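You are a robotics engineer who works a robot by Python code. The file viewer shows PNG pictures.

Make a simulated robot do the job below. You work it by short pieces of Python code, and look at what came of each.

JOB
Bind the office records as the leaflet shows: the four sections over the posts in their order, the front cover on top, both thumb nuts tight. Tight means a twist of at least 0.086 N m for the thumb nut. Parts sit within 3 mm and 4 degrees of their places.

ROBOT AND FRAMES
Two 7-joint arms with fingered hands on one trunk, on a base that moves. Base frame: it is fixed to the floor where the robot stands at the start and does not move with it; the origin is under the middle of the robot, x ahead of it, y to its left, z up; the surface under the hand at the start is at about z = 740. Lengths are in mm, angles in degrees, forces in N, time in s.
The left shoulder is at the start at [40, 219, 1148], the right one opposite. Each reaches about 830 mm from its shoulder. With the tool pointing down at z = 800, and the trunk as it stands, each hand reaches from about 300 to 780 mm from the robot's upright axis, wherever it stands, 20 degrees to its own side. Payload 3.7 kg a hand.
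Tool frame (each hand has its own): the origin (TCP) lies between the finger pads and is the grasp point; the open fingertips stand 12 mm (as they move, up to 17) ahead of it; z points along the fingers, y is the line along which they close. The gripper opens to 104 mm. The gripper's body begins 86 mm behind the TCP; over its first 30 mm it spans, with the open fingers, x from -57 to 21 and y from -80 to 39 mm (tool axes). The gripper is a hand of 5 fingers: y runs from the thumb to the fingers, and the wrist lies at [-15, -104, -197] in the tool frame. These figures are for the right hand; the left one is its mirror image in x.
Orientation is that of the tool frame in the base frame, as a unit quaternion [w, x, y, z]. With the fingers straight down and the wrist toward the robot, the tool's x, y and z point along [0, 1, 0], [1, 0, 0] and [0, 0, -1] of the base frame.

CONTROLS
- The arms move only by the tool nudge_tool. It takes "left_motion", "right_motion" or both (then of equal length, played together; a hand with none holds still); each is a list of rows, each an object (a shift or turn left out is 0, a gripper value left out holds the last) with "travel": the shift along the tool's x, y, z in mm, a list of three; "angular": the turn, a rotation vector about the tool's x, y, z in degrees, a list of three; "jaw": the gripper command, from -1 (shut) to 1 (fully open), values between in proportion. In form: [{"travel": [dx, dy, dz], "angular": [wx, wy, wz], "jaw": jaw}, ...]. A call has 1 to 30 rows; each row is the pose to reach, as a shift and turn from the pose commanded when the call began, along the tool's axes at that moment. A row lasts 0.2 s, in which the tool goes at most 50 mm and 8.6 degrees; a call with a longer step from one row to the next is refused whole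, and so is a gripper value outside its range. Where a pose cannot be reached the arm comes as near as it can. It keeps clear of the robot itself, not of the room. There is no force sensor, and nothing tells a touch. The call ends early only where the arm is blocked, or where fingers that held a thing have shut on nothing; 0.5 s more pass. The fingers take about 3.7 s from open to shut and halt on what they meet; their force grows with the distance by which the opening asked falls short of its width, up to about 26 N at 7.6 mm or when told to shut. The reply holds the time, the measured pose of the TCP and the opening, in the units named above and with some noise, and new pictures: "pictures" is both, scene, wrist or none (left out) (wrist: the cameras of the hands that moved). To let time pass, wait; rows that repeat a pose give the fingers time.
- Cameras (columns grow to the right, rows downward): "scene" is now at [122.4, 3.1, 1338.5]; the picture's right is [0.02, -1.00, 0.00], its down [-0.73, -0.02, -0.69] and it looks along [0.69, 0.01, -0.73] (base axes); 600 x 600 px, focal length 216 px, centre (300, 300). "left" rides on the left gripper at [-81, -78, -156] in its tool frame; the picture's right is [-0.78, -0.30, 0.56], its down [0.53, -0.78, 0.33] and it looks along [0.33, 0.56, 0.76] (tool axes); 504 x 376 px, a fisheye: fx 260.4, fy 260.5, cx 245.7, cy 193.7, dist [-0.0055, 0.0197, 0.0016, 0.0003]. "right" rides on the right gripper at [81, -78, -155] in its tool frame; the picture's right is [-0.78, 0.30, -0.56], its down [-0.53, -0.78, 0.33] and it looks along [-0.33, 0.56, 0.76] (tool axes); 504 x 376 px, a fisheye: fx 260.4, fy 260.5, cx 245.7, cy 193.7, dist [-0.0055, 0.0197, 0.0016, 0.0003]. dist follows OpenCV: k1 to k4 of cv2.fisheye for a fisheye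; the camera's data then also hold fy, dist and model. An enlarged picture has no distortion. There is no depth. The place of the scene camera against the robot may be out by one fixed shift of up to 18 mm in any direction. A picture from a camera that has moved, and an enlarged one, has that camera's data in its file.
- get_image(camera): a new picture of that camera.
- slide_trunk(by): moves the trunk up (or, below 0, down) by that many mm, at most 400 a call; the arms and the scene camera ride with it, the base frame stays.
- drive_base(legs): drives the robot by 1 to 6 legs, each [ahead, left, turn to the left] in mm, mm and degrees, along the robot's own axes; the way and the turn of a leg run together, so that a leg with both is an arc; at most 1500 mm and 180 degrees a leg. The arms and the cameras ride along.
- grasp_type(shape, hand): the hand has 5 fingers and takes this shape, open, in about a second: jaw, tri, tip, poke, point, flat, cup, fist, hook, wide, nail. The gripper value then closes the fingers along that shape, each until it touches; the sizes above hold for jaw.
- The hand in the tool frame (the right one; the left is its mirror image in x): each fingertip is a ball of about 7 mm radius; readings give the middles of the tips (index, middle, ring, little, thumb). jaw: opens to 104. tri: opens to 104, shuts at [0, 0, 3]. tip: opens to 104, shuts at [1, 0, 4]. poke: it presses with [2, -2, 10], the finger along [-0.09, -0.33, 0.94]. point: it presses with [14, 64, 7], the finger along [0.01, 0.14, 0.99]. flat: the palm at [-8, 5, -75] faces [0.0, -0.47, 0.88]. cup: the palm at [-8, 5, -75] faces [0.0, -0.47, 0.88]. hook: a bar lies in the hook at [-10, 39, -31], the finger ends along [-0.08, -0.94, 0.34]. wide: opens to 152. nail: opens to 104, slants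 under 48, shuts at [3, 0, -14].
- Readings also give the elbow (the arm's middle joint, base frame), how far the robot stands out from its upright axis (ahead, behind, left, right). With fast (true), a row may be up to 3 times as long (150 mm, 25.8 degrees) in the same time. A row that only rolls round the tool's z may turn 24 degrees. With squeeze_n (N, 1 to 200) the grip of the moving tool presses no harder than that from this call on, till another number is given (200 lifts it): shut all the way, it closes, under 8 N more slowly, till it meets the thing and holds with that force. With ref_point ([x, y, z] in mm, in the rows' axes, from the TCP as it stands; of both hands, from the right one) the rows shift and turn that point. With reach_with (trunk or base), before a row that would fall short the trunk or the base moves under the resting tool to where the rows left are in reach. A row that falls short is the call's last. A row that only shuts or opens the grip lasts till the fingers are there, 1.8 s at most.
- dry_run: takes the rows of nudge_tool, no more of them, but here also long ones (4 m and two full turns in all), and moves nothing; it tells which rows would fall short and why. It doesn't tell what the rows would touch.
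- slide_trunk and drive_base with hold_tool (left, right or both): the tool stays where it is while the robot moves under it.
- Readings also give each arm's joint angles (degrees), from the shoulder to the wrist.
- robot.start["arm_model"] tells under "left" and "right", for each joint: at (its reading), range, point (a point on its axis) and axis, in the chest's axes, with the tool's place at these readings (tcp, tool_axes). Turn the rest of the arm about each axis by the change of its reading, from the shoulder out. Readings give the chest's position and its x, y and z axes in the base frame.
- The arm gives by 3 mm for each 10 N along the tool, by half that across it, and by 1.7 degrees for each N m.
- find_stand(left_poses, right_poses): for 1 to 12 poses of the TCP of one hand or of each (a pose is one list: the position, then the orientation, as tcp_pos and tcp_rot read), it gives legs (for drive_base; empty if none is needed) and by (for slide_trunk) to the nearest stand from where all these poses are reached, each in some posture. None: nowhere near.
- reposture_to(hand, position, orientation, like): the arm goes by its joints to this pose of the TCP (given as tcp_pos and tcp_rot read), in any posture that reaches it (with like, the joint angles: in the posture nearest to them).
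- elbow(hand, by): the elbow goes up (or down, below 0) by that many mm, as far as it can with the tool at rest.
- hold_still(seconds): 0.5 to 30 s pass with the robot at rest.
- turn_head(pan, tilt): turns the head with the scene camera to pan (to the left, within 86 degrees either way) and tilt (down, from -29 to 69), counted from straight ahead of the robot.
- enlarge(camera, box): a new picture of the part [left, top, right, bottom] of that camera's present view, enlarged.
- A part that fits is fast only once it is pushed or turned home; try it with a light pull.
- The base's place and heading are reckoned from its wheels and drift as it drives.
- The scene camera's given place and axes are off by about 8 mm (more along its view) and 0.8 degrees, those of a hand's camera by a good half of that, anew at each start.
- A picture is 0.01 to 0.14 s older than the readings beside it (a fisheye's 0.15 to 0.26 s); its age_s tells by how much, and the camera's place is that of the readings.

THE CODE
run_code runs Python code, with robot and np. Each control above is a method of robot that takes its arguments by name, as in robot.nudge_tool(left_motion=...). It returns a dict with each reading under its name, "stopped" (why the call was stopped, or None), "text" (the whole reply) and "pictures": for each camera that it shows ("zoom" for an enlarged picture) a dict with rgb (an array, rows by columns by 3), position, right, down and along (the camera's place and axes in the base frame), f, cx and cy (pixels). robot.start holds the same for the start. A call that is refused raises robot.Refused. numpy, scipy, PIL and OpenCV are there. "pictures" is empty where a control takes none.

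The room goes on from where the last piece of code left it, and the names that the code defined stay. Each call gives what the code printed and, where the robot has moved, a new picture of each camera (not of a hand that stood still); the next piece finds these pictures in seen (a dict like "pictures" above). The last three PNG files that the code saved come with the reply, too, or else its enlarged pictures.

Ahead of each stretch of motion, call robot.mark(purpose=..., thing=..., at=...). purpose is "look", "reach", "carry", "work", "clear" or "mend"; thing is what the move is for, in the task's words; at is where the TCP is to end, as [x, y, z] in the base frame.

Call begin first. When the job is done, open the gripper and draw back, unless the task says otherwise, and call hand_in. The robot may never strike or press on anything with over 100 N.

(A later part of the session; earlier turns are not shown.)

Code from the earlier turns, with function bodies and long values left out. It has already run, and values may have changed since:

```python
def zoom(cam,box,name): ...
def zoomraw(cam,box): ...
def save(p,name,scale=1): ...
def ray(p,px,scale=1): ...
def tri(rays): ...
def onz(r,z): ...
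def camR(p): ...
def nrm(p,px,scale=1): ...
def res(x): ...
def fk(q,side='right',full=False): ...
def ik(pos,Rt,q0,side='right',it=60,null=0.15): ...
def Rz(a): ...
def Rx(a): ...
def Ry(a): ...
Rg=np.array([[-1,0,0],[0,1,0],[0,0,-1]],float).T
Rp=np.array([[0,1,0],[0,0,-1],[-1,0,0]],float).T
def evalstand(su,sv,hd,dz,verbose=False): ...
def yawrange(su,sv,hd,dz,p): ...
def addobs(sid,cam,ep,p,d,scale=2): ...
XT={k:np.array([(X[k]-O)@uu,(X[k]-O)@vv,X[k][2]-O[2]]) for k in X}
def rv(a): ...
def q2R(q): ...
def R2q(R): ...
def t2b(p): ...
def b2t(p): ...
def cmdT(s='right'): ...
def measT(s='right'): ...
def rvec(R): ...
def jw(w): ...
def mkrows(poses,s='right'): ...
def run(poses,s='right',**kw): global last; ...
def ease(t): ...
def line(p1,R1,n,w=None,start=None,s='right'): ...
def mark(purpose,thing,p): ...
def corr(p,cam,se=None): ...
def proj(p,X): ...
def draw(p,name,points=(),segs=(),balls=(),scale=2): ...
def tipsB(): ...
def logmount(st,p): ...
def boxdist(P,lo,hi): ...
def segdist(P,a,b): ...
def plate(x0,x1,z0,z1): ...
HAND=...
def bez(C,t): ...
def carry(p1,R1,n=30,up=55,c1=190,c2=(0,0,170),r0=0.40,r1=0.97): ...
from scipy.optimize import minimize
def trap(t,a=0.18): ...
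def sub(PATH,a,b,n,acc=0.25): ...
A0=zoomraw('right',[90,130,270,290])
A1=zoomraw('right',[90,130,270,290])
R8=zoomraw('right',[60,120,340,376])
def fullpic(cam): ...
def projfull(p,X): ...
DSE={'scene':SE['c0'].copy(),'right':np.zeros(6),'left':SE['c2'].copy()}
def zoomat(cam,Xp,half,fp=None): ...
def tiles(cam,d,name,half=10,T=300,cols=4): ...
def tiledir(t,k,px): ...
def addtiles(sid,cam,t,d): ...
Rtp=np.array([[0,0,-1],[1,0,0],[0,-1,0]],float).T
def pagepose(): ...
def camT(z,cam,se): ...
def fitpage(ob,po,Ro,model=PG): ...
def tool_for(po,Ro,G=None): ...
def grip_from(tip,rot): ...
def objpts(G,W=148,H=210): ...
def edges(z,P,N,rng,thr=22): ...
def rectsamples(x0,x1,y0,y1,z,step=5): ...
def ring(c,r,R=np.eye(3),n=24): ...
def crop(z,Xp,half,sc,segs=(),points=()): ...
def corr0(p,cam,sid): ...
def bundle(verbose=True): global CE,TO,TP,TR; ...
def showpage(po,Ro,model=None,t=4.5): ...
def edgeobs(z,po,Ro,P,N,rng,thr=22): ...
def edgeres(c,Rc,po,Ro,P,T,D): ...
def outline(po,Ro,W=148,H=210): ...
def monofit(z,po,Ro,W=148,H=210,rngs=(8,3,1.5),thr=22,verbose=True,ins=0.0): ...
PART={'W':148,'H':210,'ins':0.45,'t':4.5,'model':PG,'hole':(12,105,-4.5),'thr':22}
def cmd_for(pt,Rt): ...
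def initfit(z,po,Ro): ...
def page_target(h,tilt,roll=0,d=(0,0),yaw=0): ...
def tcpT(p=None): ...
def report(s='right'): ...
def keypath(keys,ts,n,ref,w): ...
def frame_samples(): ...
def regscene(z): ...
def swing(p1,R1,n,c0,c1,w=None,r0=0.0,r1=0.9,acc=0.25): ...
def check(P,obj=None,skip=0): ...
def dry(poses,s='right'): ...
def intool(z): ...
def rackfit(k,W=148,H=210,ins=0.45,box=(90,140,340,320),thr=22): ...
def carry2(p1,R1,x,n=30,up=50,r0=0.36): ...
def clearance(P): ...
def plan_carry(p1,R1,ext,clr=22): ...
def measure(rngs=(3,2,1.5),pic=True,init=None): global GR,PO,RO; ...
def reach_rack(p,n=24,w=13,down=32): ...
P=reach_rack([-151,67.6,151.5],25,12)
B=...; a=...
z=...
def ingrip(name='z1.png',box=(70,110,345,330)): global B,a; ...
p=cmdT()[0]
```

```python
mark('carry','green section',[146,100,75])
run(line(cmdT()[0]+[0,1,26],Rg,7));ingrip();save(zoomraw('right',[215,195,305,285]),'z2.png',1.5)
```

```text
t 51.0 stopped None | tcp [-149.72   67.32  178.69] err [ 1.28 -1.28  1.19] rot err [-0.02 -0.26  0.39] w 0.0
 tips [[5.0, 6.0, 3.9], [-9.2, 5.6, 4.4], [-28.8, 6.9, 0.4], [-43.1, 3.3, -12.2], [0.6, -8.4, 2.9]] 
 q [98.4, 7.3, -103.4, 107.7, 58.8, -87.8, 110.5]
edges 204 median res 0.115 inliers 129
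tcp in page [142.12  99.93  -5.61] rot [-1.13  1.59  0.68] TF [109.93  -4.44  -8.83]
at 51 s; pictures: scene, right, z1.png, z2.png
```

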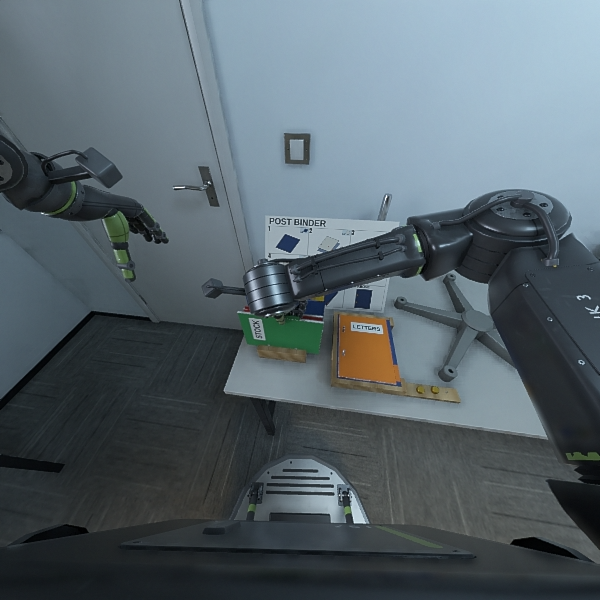

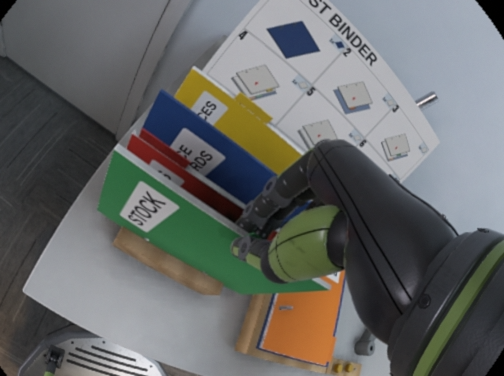

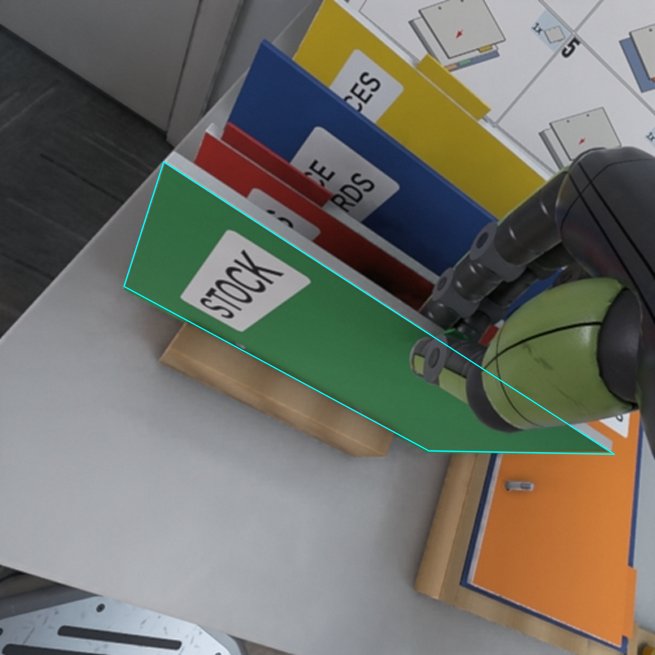

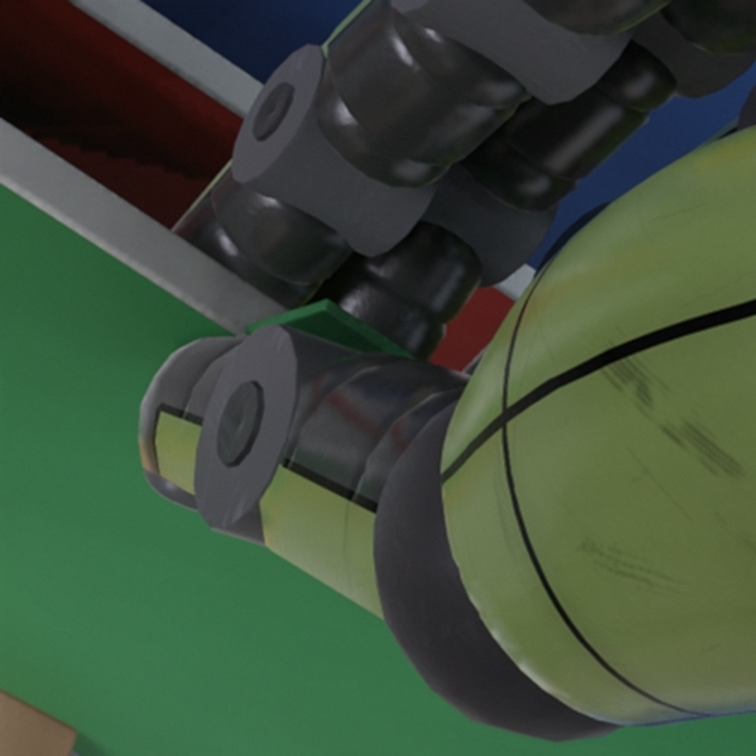

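```python
def plan_carry(p1,R1,ext,clr=20,up=32,vmin=45,x0=None):
    base=np.array([[x,-2.5,z] for x in np.linspace(ext[0],ext[1],21) for z in np.linspace(ext[2],ext[3],15) if x in ext[:2] or z==ext[3]])
    def cl(p,R):
        g=max(0,-R[2,1]);pts=np.vstack([base@(R@rv(a)).T+p for a in([-6*g,0,0],[-2-10*g,-4*min(1,3*g),7])]);return clearance(pts)
    def cost(x):
        P,L,B=carry2(p1,R1,x,up=up);c=L+40*(np.diff(B,2,axis=0)**2).sum()
        for i,(p,R,w) in enumerate(P[6:]):
            for k,v in cl(p,R).items(): c+=0.8*max(0,(clr if k!='tray' else (22 if i<18 else 12))-v)**2
            c+=0.6*max(0,clr-clearance(HAND@R.T+p)['leaf'])**2+0.5*max(0,vmin-p[1])**2
        return c
    p0=cmdT()[0]
    s=min([minimize(cost,x,method='Powell',options={'maxfev':700,'xtol':1,'ftol':1e-3}) for x in ([150,0,p0[1],420,30,0,170],[20,130,p0[1],230,40,0,150])],key=lambda s:s.fun)
    P,L,B=carry2(p1,R1,s.x,up=up);print(s.x,L,s.fun);print('part',' '.join('%s%d'%(min(d,key=d.get)[:2],min(d.values())) for d in [cl(p,R) for p,R,w in P]));print(np.array([p[0] for p in P[::3]]).round().tolist());return P
inrack=set('rby')
Gp=grip_from([144.5,98.5,-3.6],[-9.5,-3,6])
p1,R1=tool_for(*page_target(16,5.5),Gp);p1=p1-[2.5,0.7,3.5]
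P=plan_carry(p1,R1,(-100,110,-5,144));check(P);dry(P)
```

```text
[ 30.86  81.3   28.1  296.46  37.96 -48.91 238.68] 513.7617410504672 623.6196425579653
part ra0 ra0 ra3 r13 r14 r16 r18 r21 r23 r26 r27 r29 r30 r30 r28 r26 r21 r19 r21 r20 r27 b30 tr31 tr19 tr11 tr8 tr10 tr12 tr14 tr13
[[-151.0, 69.0, 179.0], [-151.0, 69.0, 204.0], [-120.0, 64.0, 244.0], [-58.0, 57.0, 266.0], [6.0, 52.0, 277.0], [72.0, 52.0, 276.0], [129.0, 62.0, 246.0], [151.0, 78.0, 187.0], [150.0, 92.0, 128.0], [146.0, 100.0, 94.0]]
hand r9 r10 r15 r26 r40 r54 r65 r75 r82 r89 r94 r98 r106 r116 r128 r141 r154 r165 tr167 tr148 tr127 tr106 tr86 tr65 tr44 tr27 tr14 tr6 tr2 tr0
max step [21.95  7.74] top 279.0
every row is in reach
at 51 s; pictures: scene
```

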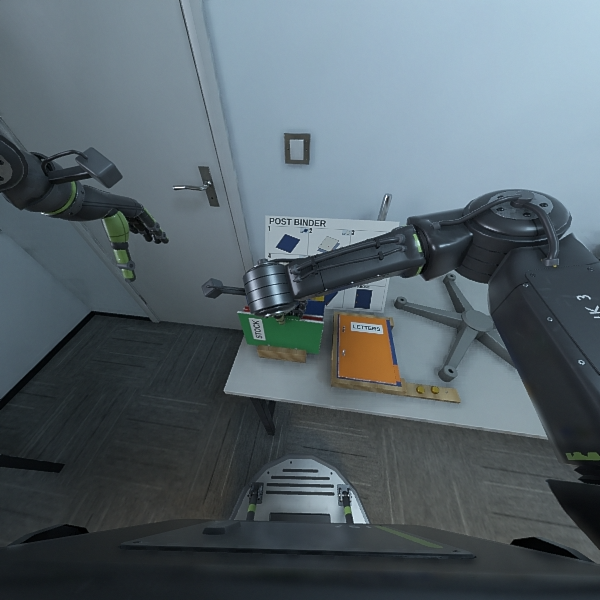

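```python
P=[(p+[0,0,6*np.exp(-((i-24)/3)**2) if i<29 else 0],R,w) for i,(p,R,w) in enumerate(P)]
run(P);GR=Gp;measure()
```

```text
t 57.9 stopped None | tcp [147.97  99.82  89.39] err [ 2.84 -1.06  2.09] rot err [ 0.11 -0.3   0.14] w 0.0
 tips [[6.0, 6.7, 3.8], [-9.2, 5.6, 4.4], [-27.7, 3.7, 0.0], [-43.1, 3.3, -12.2], [0.6, -8.4, 2.9]] 
 q [59.2, 71.1, -94.3, 88.1, 154.2, -46.4, 65.6]
frame shift px [ 0.04 -0.65] spread [ 6.37 32.5 ]
edges 222 median res 0.047 inliers 213
holes underside - post tops [-1.67  2.07 20.91] [ 1.24  2.01 22.07] rot [ 0.78 -2.96 -2.11]
tcp [147.63 101.58  90.8 ] tcp in page [144.49 101.39  -3.16] rot in tool [-7.06 -0.78  5.21]
edges 214 median res 0.045 inliers 188
hand cam: tcp in page [143.44  99.05  -4.8 ] rot [-6.88 -0.55  5.49]
at 58 s; pictures: scene, right, z1.png
```

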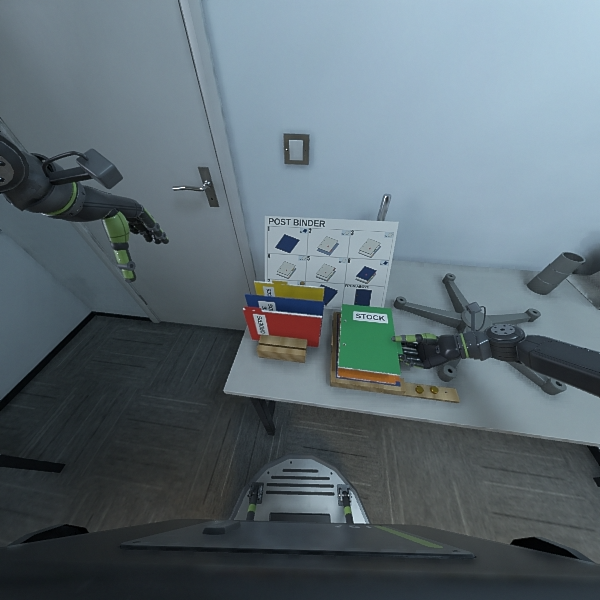

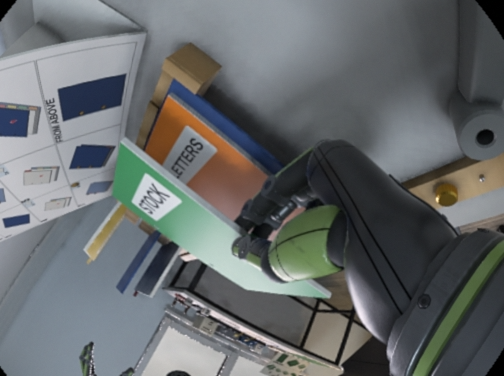

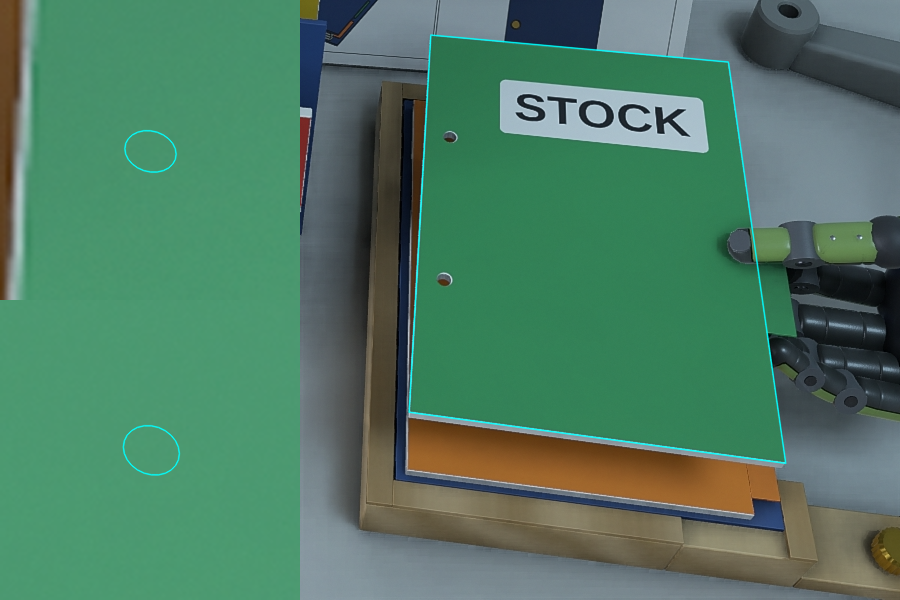

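```python
p1,R1=cmd_for(*page_target(2.5,5.5));print(p1,rvec(R1@Rp.T))
run(line(p1,R1,6));measure()
```

```text
[145.07 103.78  74.24] [ 5.24  1.56 -0.53]
t 59.6 stopped None | tcp [147.86 104.11  75.99] err [2.79 0.33 1.75] rot err [-0.18 -0.08  0.13] w 0.0
 tips [[6.0, 6.7, 3.8], [-9.2, 5.6, 4.4], [-27.7, 3.7, 0.0], [-43.1, 3.3, -12.2], [0.6, -8.4, 2.9]] 
 q [56.8, 68.8, -90.7, 84.9, 148.8, -49.2, 68.9]
frame shift px [ 0.08 -0.65] spread [ 6.1  30.44]
edges 221 median res 0.051 inliers 218
holes underside - post tops [0.05 0.48 2.65] [0.09 0.48 2.37] rot [-0.2  -5.24 -0.02]
tcp [147.57 104.48  77.74] tcp in page [144.41 100.93  -2.56] rot in tool [-6.79 -0.75  5.41]
edges 214 median res 0.025 inliers 183
hand cam: tcp in page [143.29  99.2   -4.85] rot [-6.89 -0.53  5.46]
at 60 s; pictures: scene, right, z1.png
```

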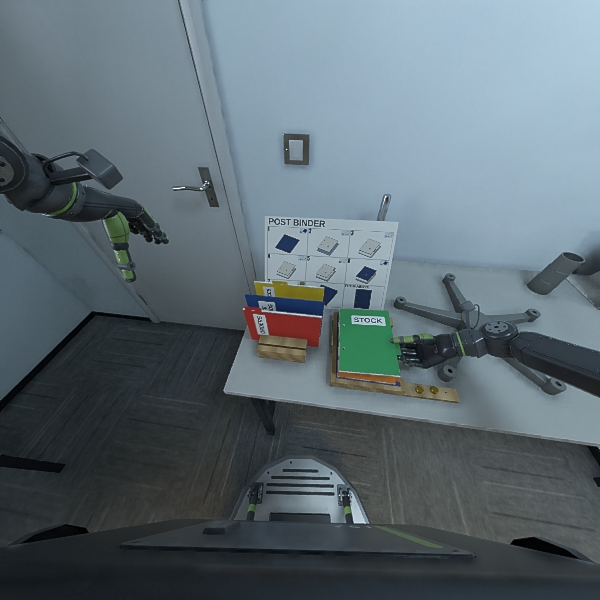

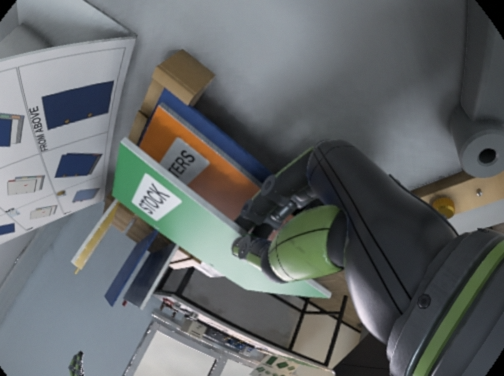

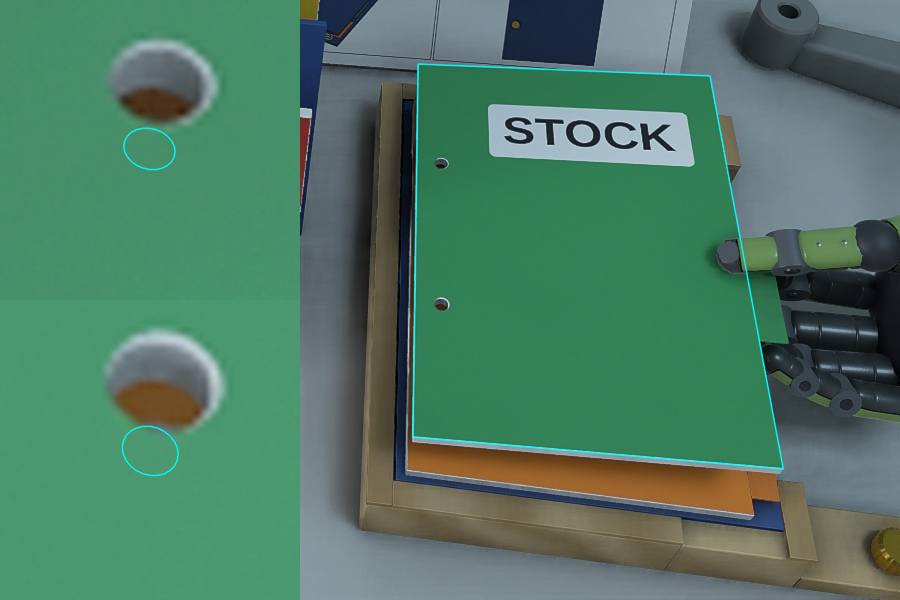

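```python
p1,R1=cmd_for(*page_target(-8,8.5,d=(0,-0.1)));print(p1,rvec(R1@Rp.T))
run(line(p1,R1,5));measure()
```

```text
[144.   103.21  71.2 ] [ 5.45 -1.7  -0.35]
t 60.6 stopped None | tcp [147.3  102.65  73.59] err [ 3.31 -0.56  2.4 ] rot err [-0.04  0.17  0.22] w 0.0
 tips [[6.0, 6.7, 3.8], [-9.2, 5.6, 4.4], [-27.7, 3.7, 0.0], [-43.1, 3.3, -12.2], [0.6, -8.4, 2.9]] 
 q [58.7, 69.4, -92.0, 87.0, 144.5, -47.3, 72.6]
frame shift px [ 0.15 -0.88] spread [0.35 0.61]
edges 221 median res 0.054 inliers 216
holes underside - post tops [ 0.24 -0.06 -3.93] [ 0.21 -0.06 -3.85] rot [ 0.06 -6.97  0.02]
tcp [146.5  103.91  74.7 ] tcp in page [143.58 100.85  -3.08] rot in tool [-5.27 -0.7   5.37]
edges 214 median res 0.03 inliers 184
hand cam: tcp in page [143.26  99.16  -4.82] rot [-6.31 -0.45  5.41]
at 61 s; pictures: scene, right, z1.png
```

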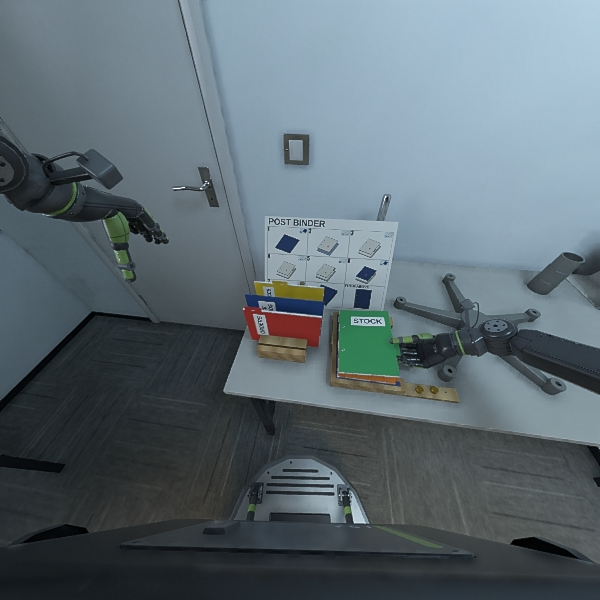

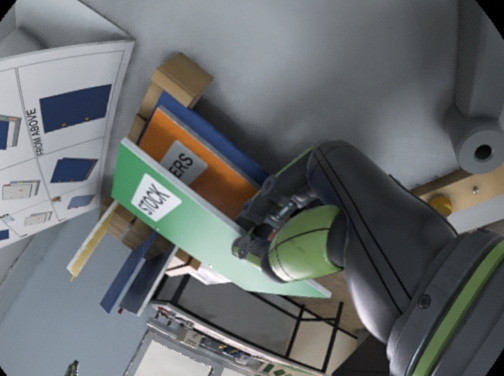

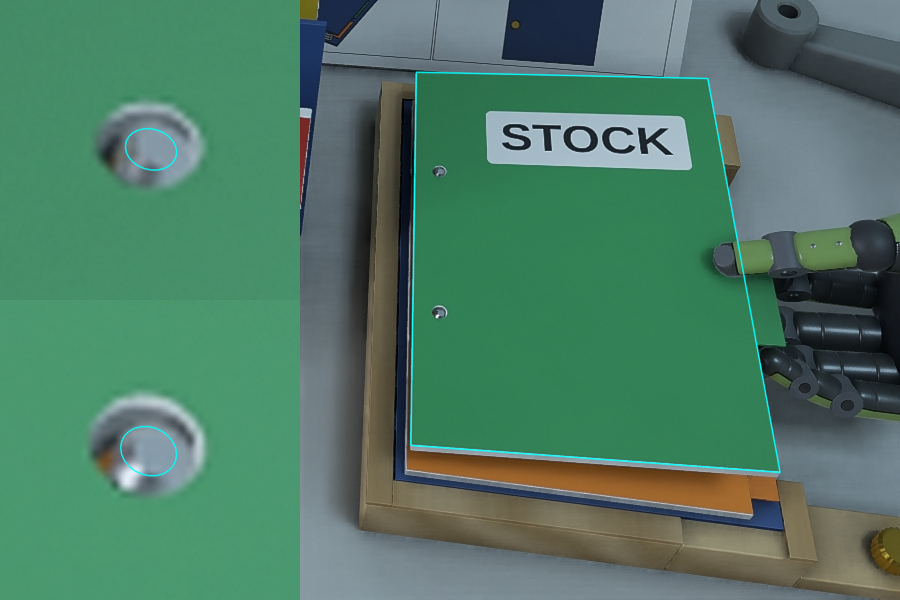

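```python
P=keypath([(143.2,105,60,4.5,5.4,-0.3),(143.8,104.5,61,7,4,0),(145,104,60,13,2,0),(148,104,55,24,0,0),(154,104,52,30,0,0),(168,104,50.5,32,0,0),(180,104,53,34,0,0),(183,104,58,35,0,0)],[2,4,6,8,10,12,14,15],15,(0,14.5,4),14)
P=[(p,R,None if i<3 else w) for i,(p,R,w) in enumerate(P)]
def placed(z0):
    zs=regscene(corr(zoomraw('scene',[320,298,420,398]),'scene',DSE['scene']));save(zs,'z1.png',1.3)
    po,Ro=monofit(zs,np.array([4,3,z0]),np.eye(3),rngs=(2,1.5,1.5),ins=0.35);print(po);showpage(po,Ro)
if dry(P):
    mark('clear','green section',P[-1][0]);run(P);placed(42)
```

```text
from [142.93 105.31  60.15   5.45  -1.7   -0.35]
every row is in reach
t 64.1 stopped None | tcp [175.94 103.88  71.99] err [0.48 0.58 3.32] rot err [-0.17 -0.01  0.03] w 12.0
 tips [[5.1, 14.2, 3.9], [-11.3, 13.9, 3.9], [-27.8, 14.8, -0.5], [-43.3, 16.5, -12.9], [-0.1, -15.1, 3.5]] 
 q [83.2, 68.9, -107.0, 100.0, 99.7, -57.0, 121.7]
frame shift px [ 0.34 -0.57] spread [0.31 0.89]
edges 227 median res 0.053 inliers 209
[ 3.29  1.99 43.71]
holes underside - post tops [ -0.4   -1.11 -21.87] [ -0.24  -1.11 -21.75] rot [ 0.09 -0.07 -0.11]
at 64 s; pictures: scene, right, z1.png
```

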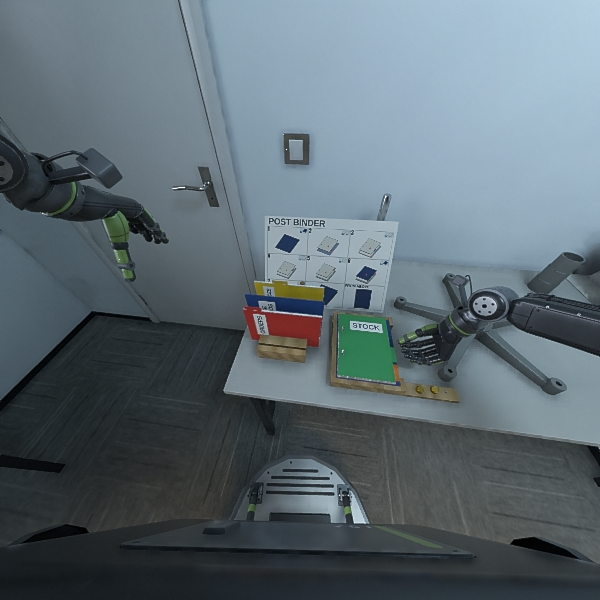

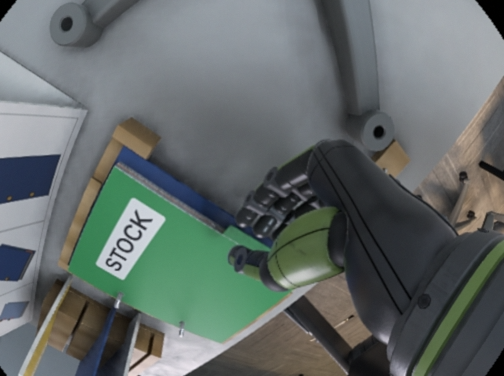

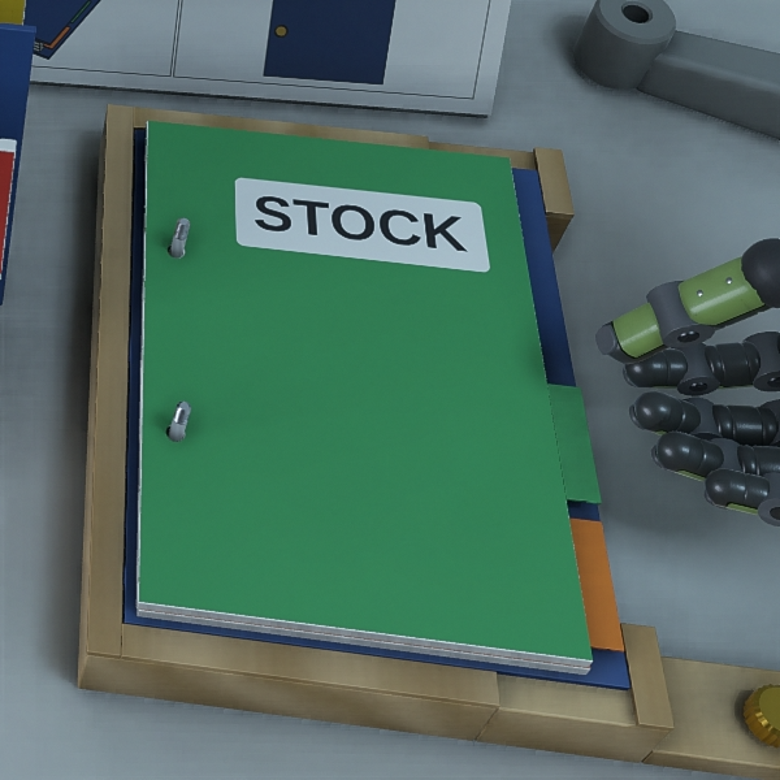

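```python
STACK=43
P=reach_rack([-153,211.3,151],25,13)
check(P)
if dry(P):
    mark('reach','yellow section',P[-1][0]);run(P);a,B=rackfit('y',box=(70,110,345,330))
```

```text
hand tr6 tr14 tr28 tr45 tr66 tr85 tr102 b99 b77 b59 b50 y42 y43 b40 y33 y31 y27 y21 y16 y16 y16 y16 y16 y16 y16
max step [30.24  6.51] top 224.0
every row is in reach
t 70.1 stopped None | tcp [-151.1   209.75  152.59] err [ 1.9  -1.55  1.59] rot err [ 0.04 -0.16 -0.02] w 12.0
 tips [[5.1, 14.2, 3.9], [-11.3, 13.9, 3.9], [-27.6, 14.8, 0.8], [-43.3, 16.5, -12.9], [-0.1, -15.1, 3.5]] 
 q [96.3, 4.8, -110.0, 77.3, 61.5, -68.1, 90.1]
edges 143 median res 0.098 inliers 132
tcp in page [143.76  99.82  -3.51] rot [-0.03  0.43 -0.07]
at 70 s; pictures: scene, right, z1.png
```

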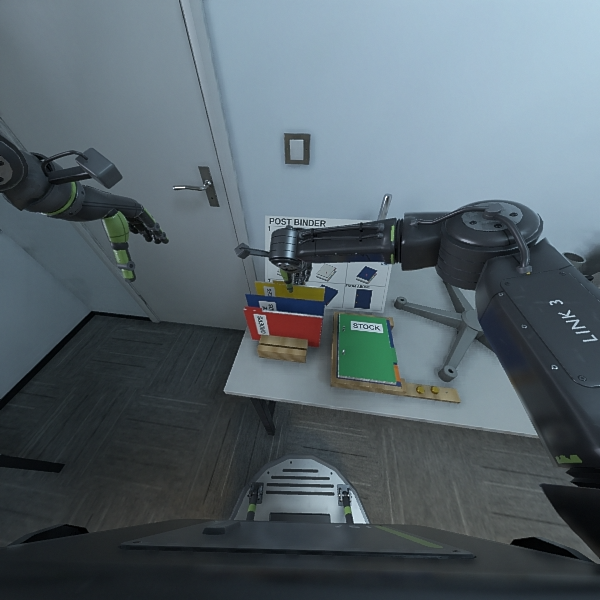

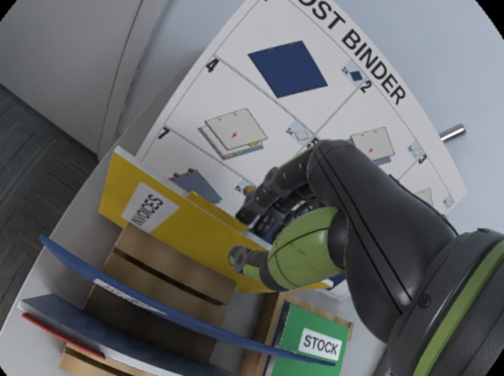

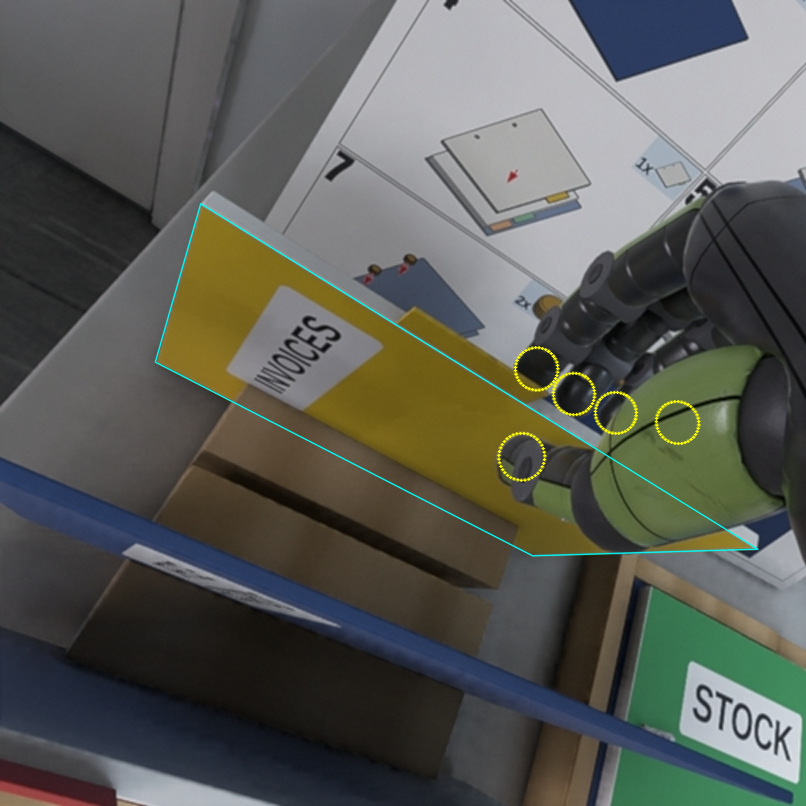

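```python
p=cmdT()[0];run([(p,Rg,0)])
mark('carry','yellow section',[146,103,78])
run(line(cmdT()[0]+[0,1,26],Rg,6));ingrip()
inrack=set('rb')
Gp=grip_from([144.5,100,-3.2],[-8,-2,5.5])
p1,R1=tool_for(*page_target(15,6),Gp);p1=p1-[2.5,0.7,3.5]
P=plan_carry(p1,R1,(-100,110,-5,144));check(P);dry(P)
```

```text
t 71.3 stopped None | tcp [-151.07  210.92  151.49] err [ 1.93 -0.38  0.49] rot err [ 0.02 -0.41  0.39] w 0.0
 tips [[7.9, 5.1, 3.5], [-11.0, 6.5, 3.4], [-27.8, 5.3, 1.2], [-43.4, 4.8, -11.7], [-0.4, -9.2, 2.9]] 
 q [96.3, 4.8, -110.1, 77.4, 61.4, -68.1, 89.9]
t 72.8 stopped None | tcp [-150.86  211.38  177.79] err [ 2.14 -0.92  0.79] rot err [-0.02 -0.26  0.39] w 0.0
 tips [[7.9, 5.1, 3.5], [-11.0, 6.5, 3.4], [-27.4, 5.6, 2.5], [-43.4, 4.8, -11.7], [1.0, -9.3, 3.3]] 
 q [98.5, 5.6, -108.0, 78.3, 63.4, -70.0, 88.1]
edges 176 median res 0.097 inliers 148
tcp in page [143.13  98.21  -5.63] rot [-0.93  1.72  0.58] TF [111.65  -4.62  -8.13]
[ 52.92 124.2  200.88 397.15   3.87  -2.84 181.98] 553.3102541816974 665.6818879307771
part ra0 ra0 ra3 ra16 ra32 ra49 b62 b63 b62 b59 b55 b48 b40 b30 b23 b20 b20 b20 b19 b19 b23 b28 tr27 tr20 tr10 tr7 tr8 tr10 tr10 tr10
[[-153.0, 212.0, 179.0], [-153.0, 212.0, 206.0], [-126.0, 210.0, 256.0], [-66.0, 202.0, 292.0], [1.0, 187.0, 309.0], [67.0, 164.0, 302.0], [116.0, 136.0, 261.0], [139.0, 115.0, 198.0], [145.0, 104.0, 133.0], [145.0, 102.0, 95.0]]
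hand b52 b52 b53 b56 b64 b75 b87 b98 b108 b115 b122 b127 b133 b141 b149 b157 b163 b166 b168 tr156 tr134 tr111 tr89 tr66 tr44 tr26 tr12 tr3 tr0 tr0
max step [23.64  7.65] top 310.0
every row is in reach
at 73 s; pictures: scene, right, z1.png
```

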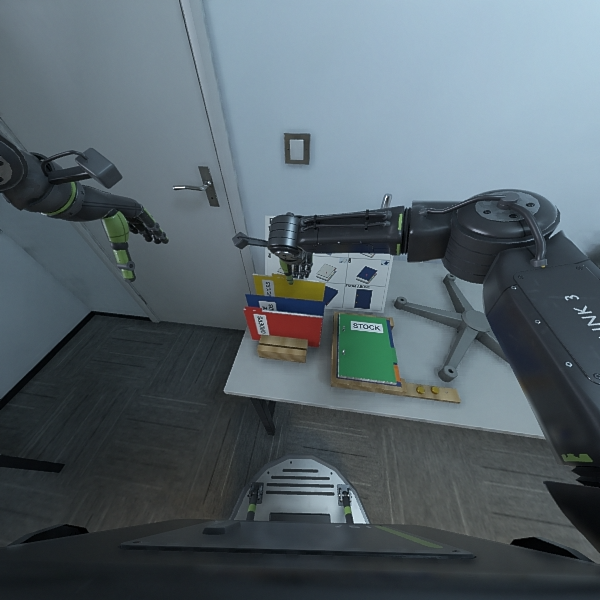

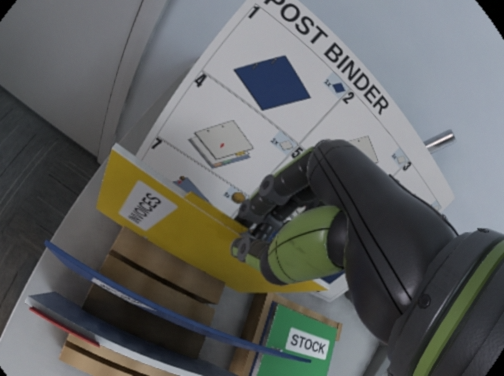

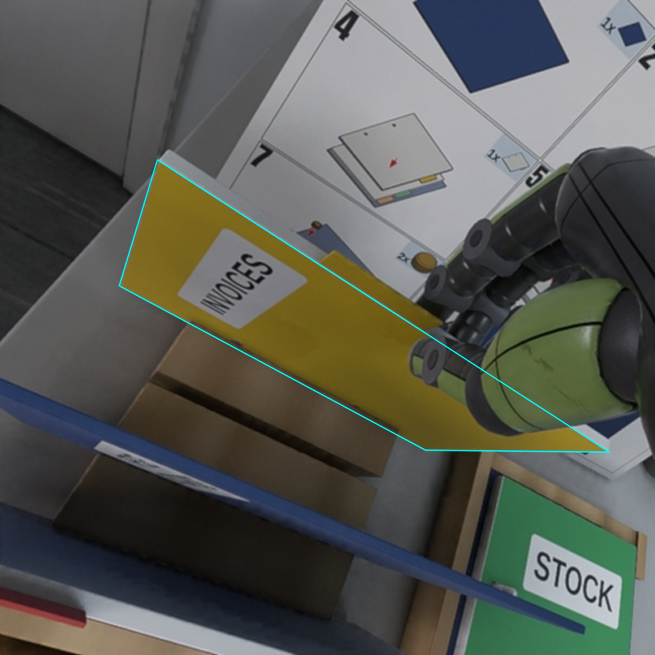

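```python
P=[(p+[0,0,6*np.exp(-((i-24)/3)**2) if i<29 else 0],R,w) for i,(p,R,w) in enumerate(P)]
run(P);GR=Gp;measure()
```

```text
t 80.1 stopped None | tcp [146.49 101.85  90.59] err [ 1.52 -0.53  2.74] rot err [-0.22 -0.11  0.21] w 0.0
 tips [[7.1, 6.7, 3.7], [-11.5, 4.5, 1.8], [-27.4, 0.6, 0.0], [-43.4, 4.8, -11.7], [0.6, -7.7, 2.1]] 
 q [64.2, 70.7, -98.9, 88.0, 152.7, -46.9, 67.9]
frame shift px [ 0.13 -0.51] spread [ 7.43 42.16]
edges 223 median res 0.054 inliers 215
holes underside - post tops [-0.55 -1.06 28.48] [-0.4  -1.5  20.17] rot [-5.97 -2.19  0.01]
tcp [147.46 103.08  91.35] tcp in page [144.23 100.94  -4.14] rot in tool [-4.28 -1.72 11.53]
edges 214 median res 0.028 inliers 188
hand cam: tcp in page [142.87  98.64  -4.71] rot [-4.36 -1.37 11.33]
at 80 s; pictures: scene, right, z1.png
```

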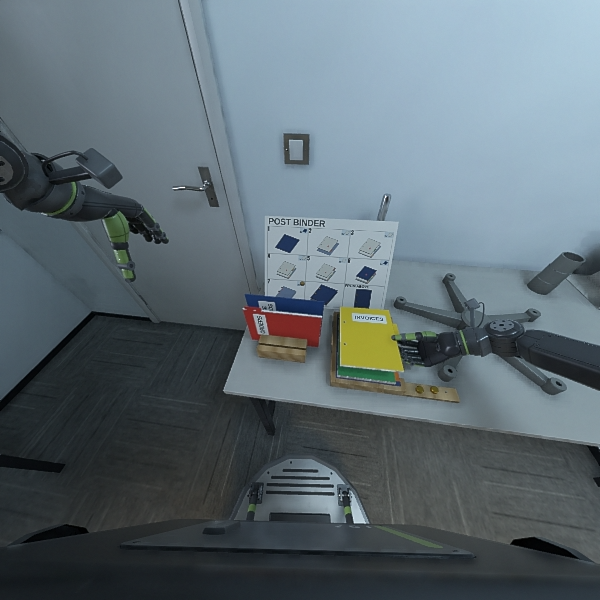

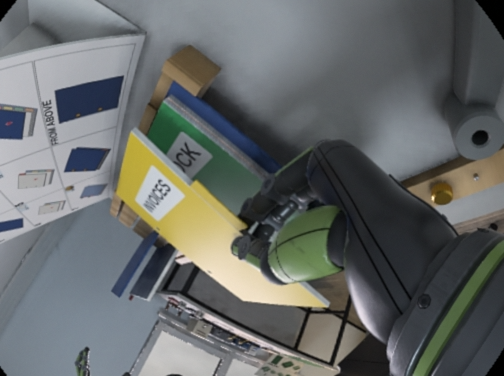

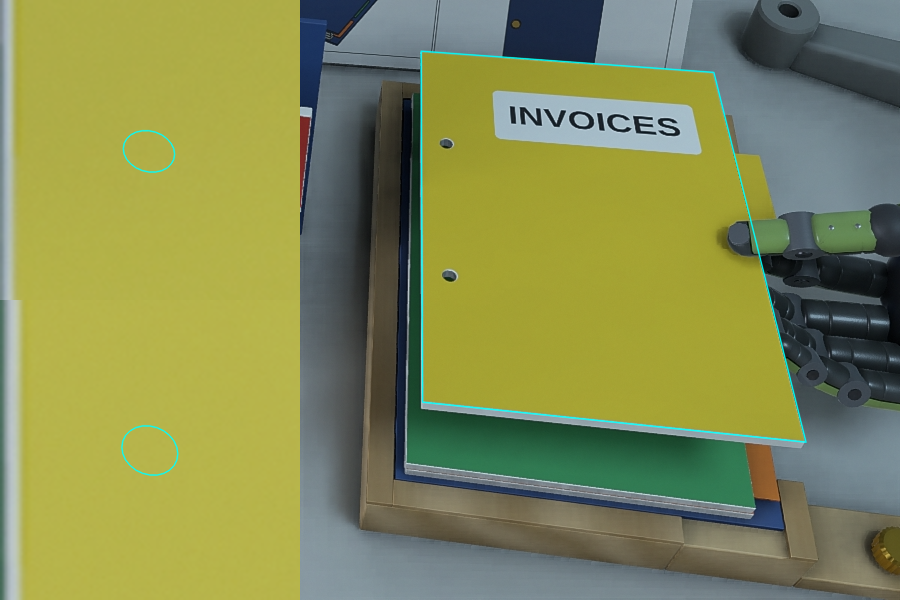

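```python
p1,R1=cmd_for(*page_target(2,6.3));print(p1,rvec(R1@Rp.T))
P=line(p1,R1,6)
if dry(P): run(P);measure()
```

```text
[144.72 103.33  74.57] [11.6  -2.   -1.08]
every row is in reach
t 81.8 stopped None | tcp [145.96 103.62  77.59] err [1.24 0.29 3.02] rot err [-0.2  -0.23  0.02] w 0.0
 tips [[5.5, 6.8, 4.1], [-10.6, 4.0, 3.0], [-26.9, 1.2, -0.2], [-43.4, 4.8, -11.7], [0.1, -7.8, 2.6]] 
 q [59.3, 71.3, -93.7, 90.3, 145.9, -41.2, 67.4]
frame shift px [-0.03 -0.48] spread [ 6.86 33.11]
edges 222 median res 0.07 inliers 198
holes underside - post tops [ 1.02 -0.6  -0.19] [ 0.07 -0.64  1.97] rot [ 1.58 -7.31  0.58]
tcp [147.22 104.03  78.07] tcp in page [143.79 100.44  -5.2 ] rot in tool [-5.22 -2.37  9.92]
edges 215 median res 0.043 inliers 188
hand cam: tcp in page [142.31  98.94  -5.14] rot [-4.95 -2.62 11.53]
at 82 s; pictures: scene, right, z1.png
```

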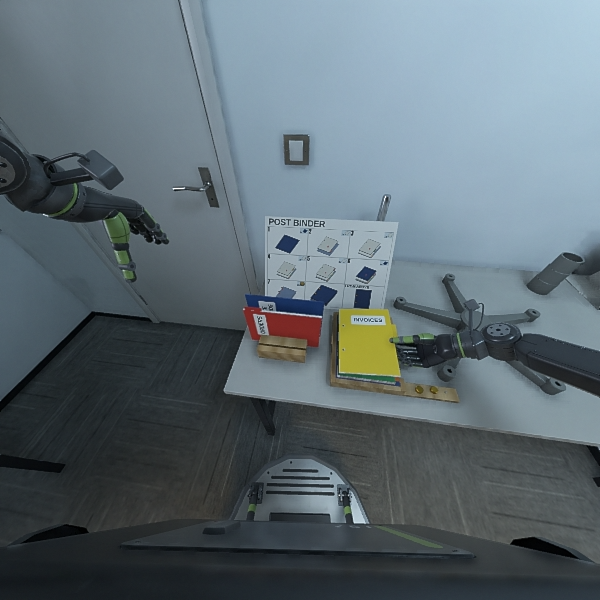

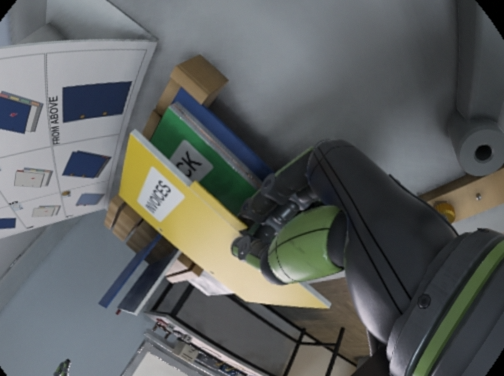

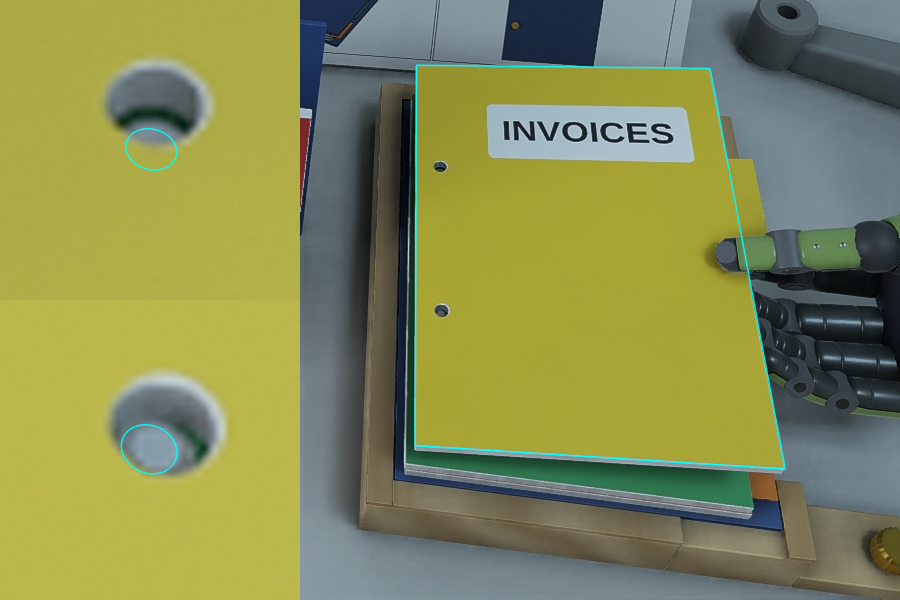

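```python
p1,R1=cmd_for(*page_target(-7,9.8,0.5,d=(0,-0.2)));print(p1,rvec(R1@Rp.T))
run(line(p1,R1,4));measure()
```

```text
[143.31 102.63  72.41] [10.58 -4.54 -1.45]
t 82.8 stopped None | tcp [146.18 103.63  75.29] err [2.87 1.   2.88] rot err [ 0.16 -0.39  0.23] w 0.0
 tips [[5.2, 5.8, 3.6], [-10.6, 4.0, 3.0], [-26.9, 1.2, -0.2], [-43.4, 4.8, -11.7], [0.7, -9.3, 2.9]] 
 q [61.8, 71.5, -95.6, 92.1, 141.1, -39.8, 72.9]
frame shift px [ 0.38 -0.62] spread [0.42 0.65]
edges 221 median res 0.063 inliers 207
holes underside - post tops [  1.1    0.43 -10.26] [  0.69   0.43 -10.41] rot [ -0.08 -10.97   0.3 ]
tcp [145.81 103.33  75.91] tcp in page [143.47  99.12  -4.5 ] rot in tool [-6.37 -2.75 10.47]
edges 217 median res 0.062 inliers 186
hand cam: tcp in page [142.31  99.7   -5.57] rot [-6.21 -2.45 10.8 ]
at 83 s; pictures: scene, right, z1.png
```

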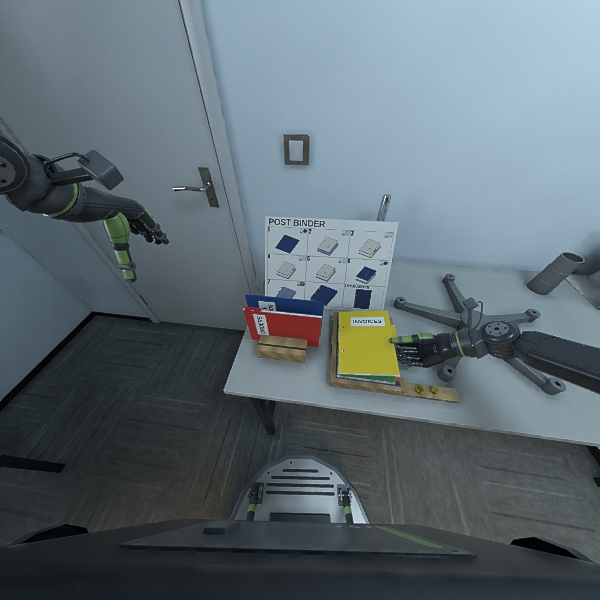

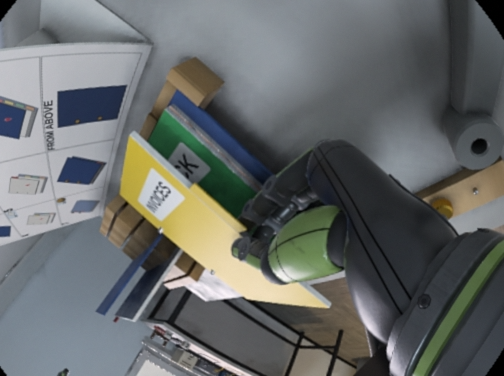

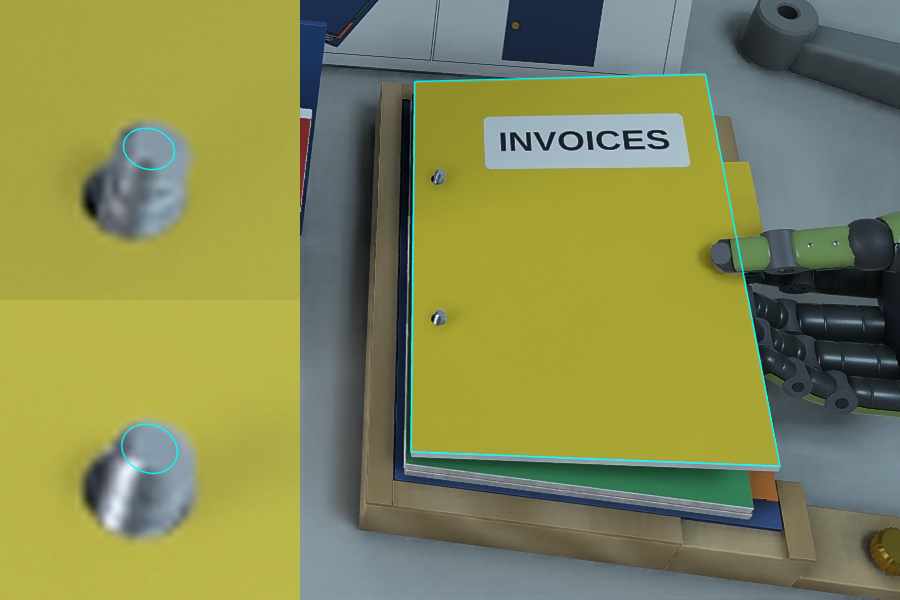

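```python
P=keypath([(143.8,104.8,64,9,7,-1),(145,104,64,15,3,-0.5),(148,103.5,60,25,0,0),(154,103,57.5,31,0,0),(168,101,55,33,0,0),(179,100,57,34,0,0),(182,100,62,35,0,0)],[2,4,6,8,10,12,13],13,(0,14.5,4),14)
if dry(P):
    mark('clear','yellow section',P[-1][0]);run(P);placed(48)
```

```text
from [143.   106.11  61.4   10.58  -4.54  -1.45]
every row is in reach
t 85.7 stopped None | tcp [176.06  99.37  73.19] err [1.6  0.07 0.52] rot err [-0.25 -0.08  0.11] w 13.0
 tips [[6.2, 13.7, 4.1], [-11.4, 13.8, 3.9], [-28.9, 14.5, 0.2], [-43.2, 15.8, -11.4], [0.0, -14.7, 2.9]] 
 q [85.7, 69.2, -109.7, 101.0, 100.0, -56.5, 122.2]
frame shift px [ 0.27 -0.54] spread [0.3  1.02]
edges 227 median res 0.041 inliers 212
[ 5.69  3.47 46.76]
holes underside - post tops [  0.96   0.57 -18.49] [ -0.16   0.56 -17.97] rot [ 0.37 -0.16  0.81]
at 86 s; pictures: scene, right, z1.png
```

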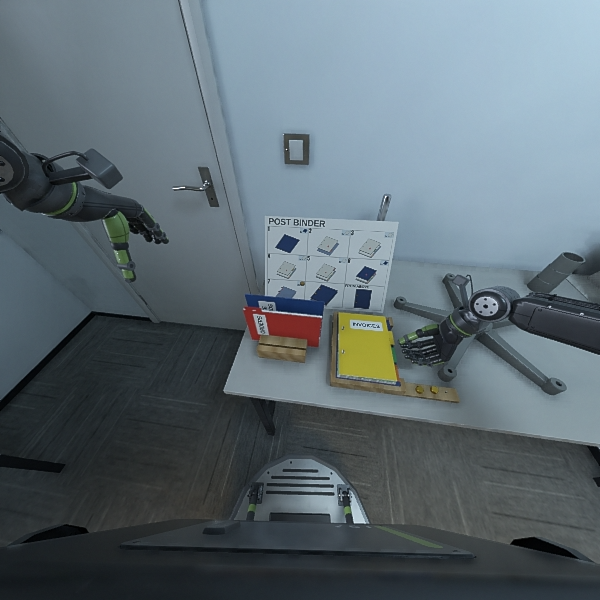

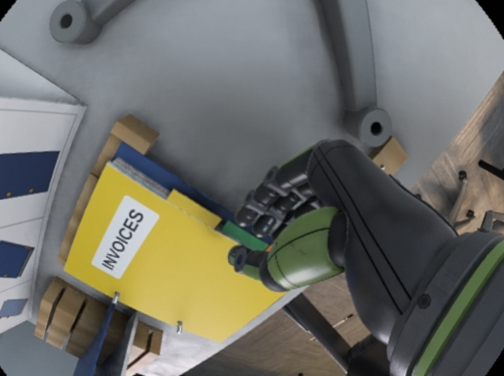

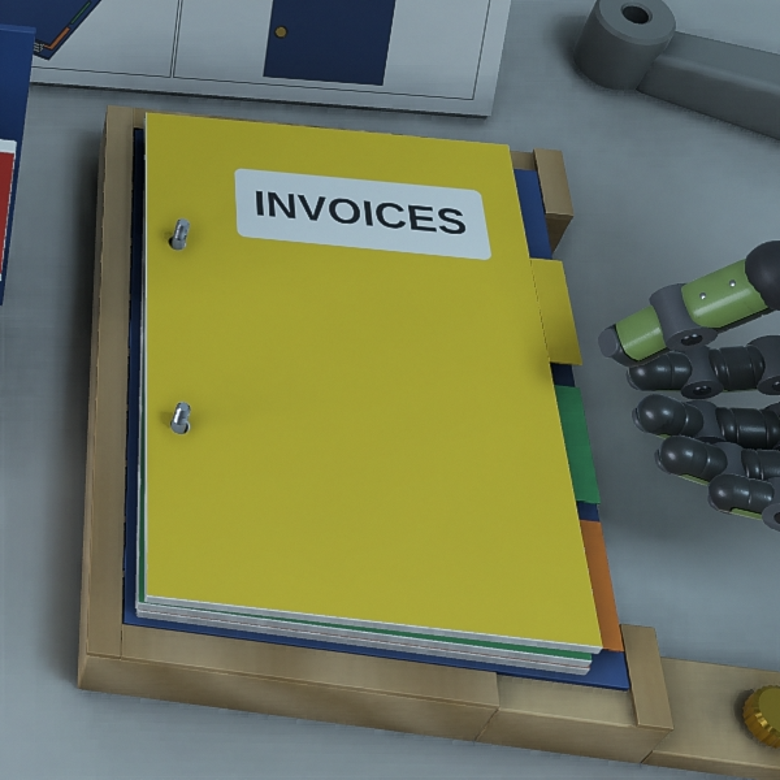

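```python
STACK=47.5
def reach_rack(p,n=24,w=13,down=32,R1=Rg):
    p0,R0=cmdT();p=np.array(p,float);a=p+[0,0,down];t=np.linspace(0,1,150)[:,None]
    B=sum(c*k*t**i*(1-t)**(3-i) for i,(c,k) in enumerate(zip([p0,p0+[0,0,150],a+[0,0,85],a],(1,3,3,1))));B=np.vstack([B,p])
    s=np.r_[0,np.cumsum(np.linalg.norm(np.diff(B,axis=0),axis=1))];d=rvec(R0.T@R1)
    tt=np.linspace(0,1,400);v=np.minimum(1,np.minimum(tt/0.2,((1-tt)/0.5)**1.3));c=np.cumsum(v);c/=c[-1]
    return [(np.array([np.interp(np.interp(i/n,tt,c)*s[-1],s,B[:,k]) for k in range(3)]),R0@rv(d*trap(i/n/0.74,0.15)),w) for i in range(1,n+1)]
Rr_=Rx(10)@Rg
P=reach_rack([-152.5,101,150],26,10.5,R1=Rr_)
P=[(p+[0,1.5*np.clip((p[2]-152)/10,0,1)*(i>12),0],R,w) for i,(p,R,w) in enumerate(P)]
check(P)
if dry(P):
    mark('reach','red section',P[-1][0]);run(P);a,B=rackfit('r',box=(70,110,345,330))
    L=corr(zoomraw('left',[370,130,450,230]),'left',DSE['left']);draw(L,'z2.png',points=[XT[k] for k in ('bTL','rTL','rackTL')],scale=1.2);
```

```text
hand tr5 tr12 tr24 tr39 tr58 tr78 tr94 r108 r86 r67 r54 b43 b43 b44 r37 r35 b31 r22 b14 b12 b12 b12 b13 b13 b13 b12
max step [27.99  6.53] top 225.0
every row is in reach
t 91.7 stopped None | tcp [-150.83  100.04  151.19] err [ 1.67 -0.96  1.19] rot err [-0.24 -0.15  0.1 ] w 10.2
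 tips [[5.7, 11.3, 4.0], [-11.0, 13.4, 4.1], [-28.4, 13.1, 0.2], [-42.0, 14.7, -12.6], [-0.3, -12.4, 2.8]] 
 q [102.1, 2.1, -116.6, 105.6, 50.3, -81.6, 120.8]
edges 155 median res 0.026 inliers 149
tcp in page [143.28 100.08  -1.16] rot [9.54 0.13 0.05]
at 92 s; pictures: scene, right, z1.png, z2.png
```

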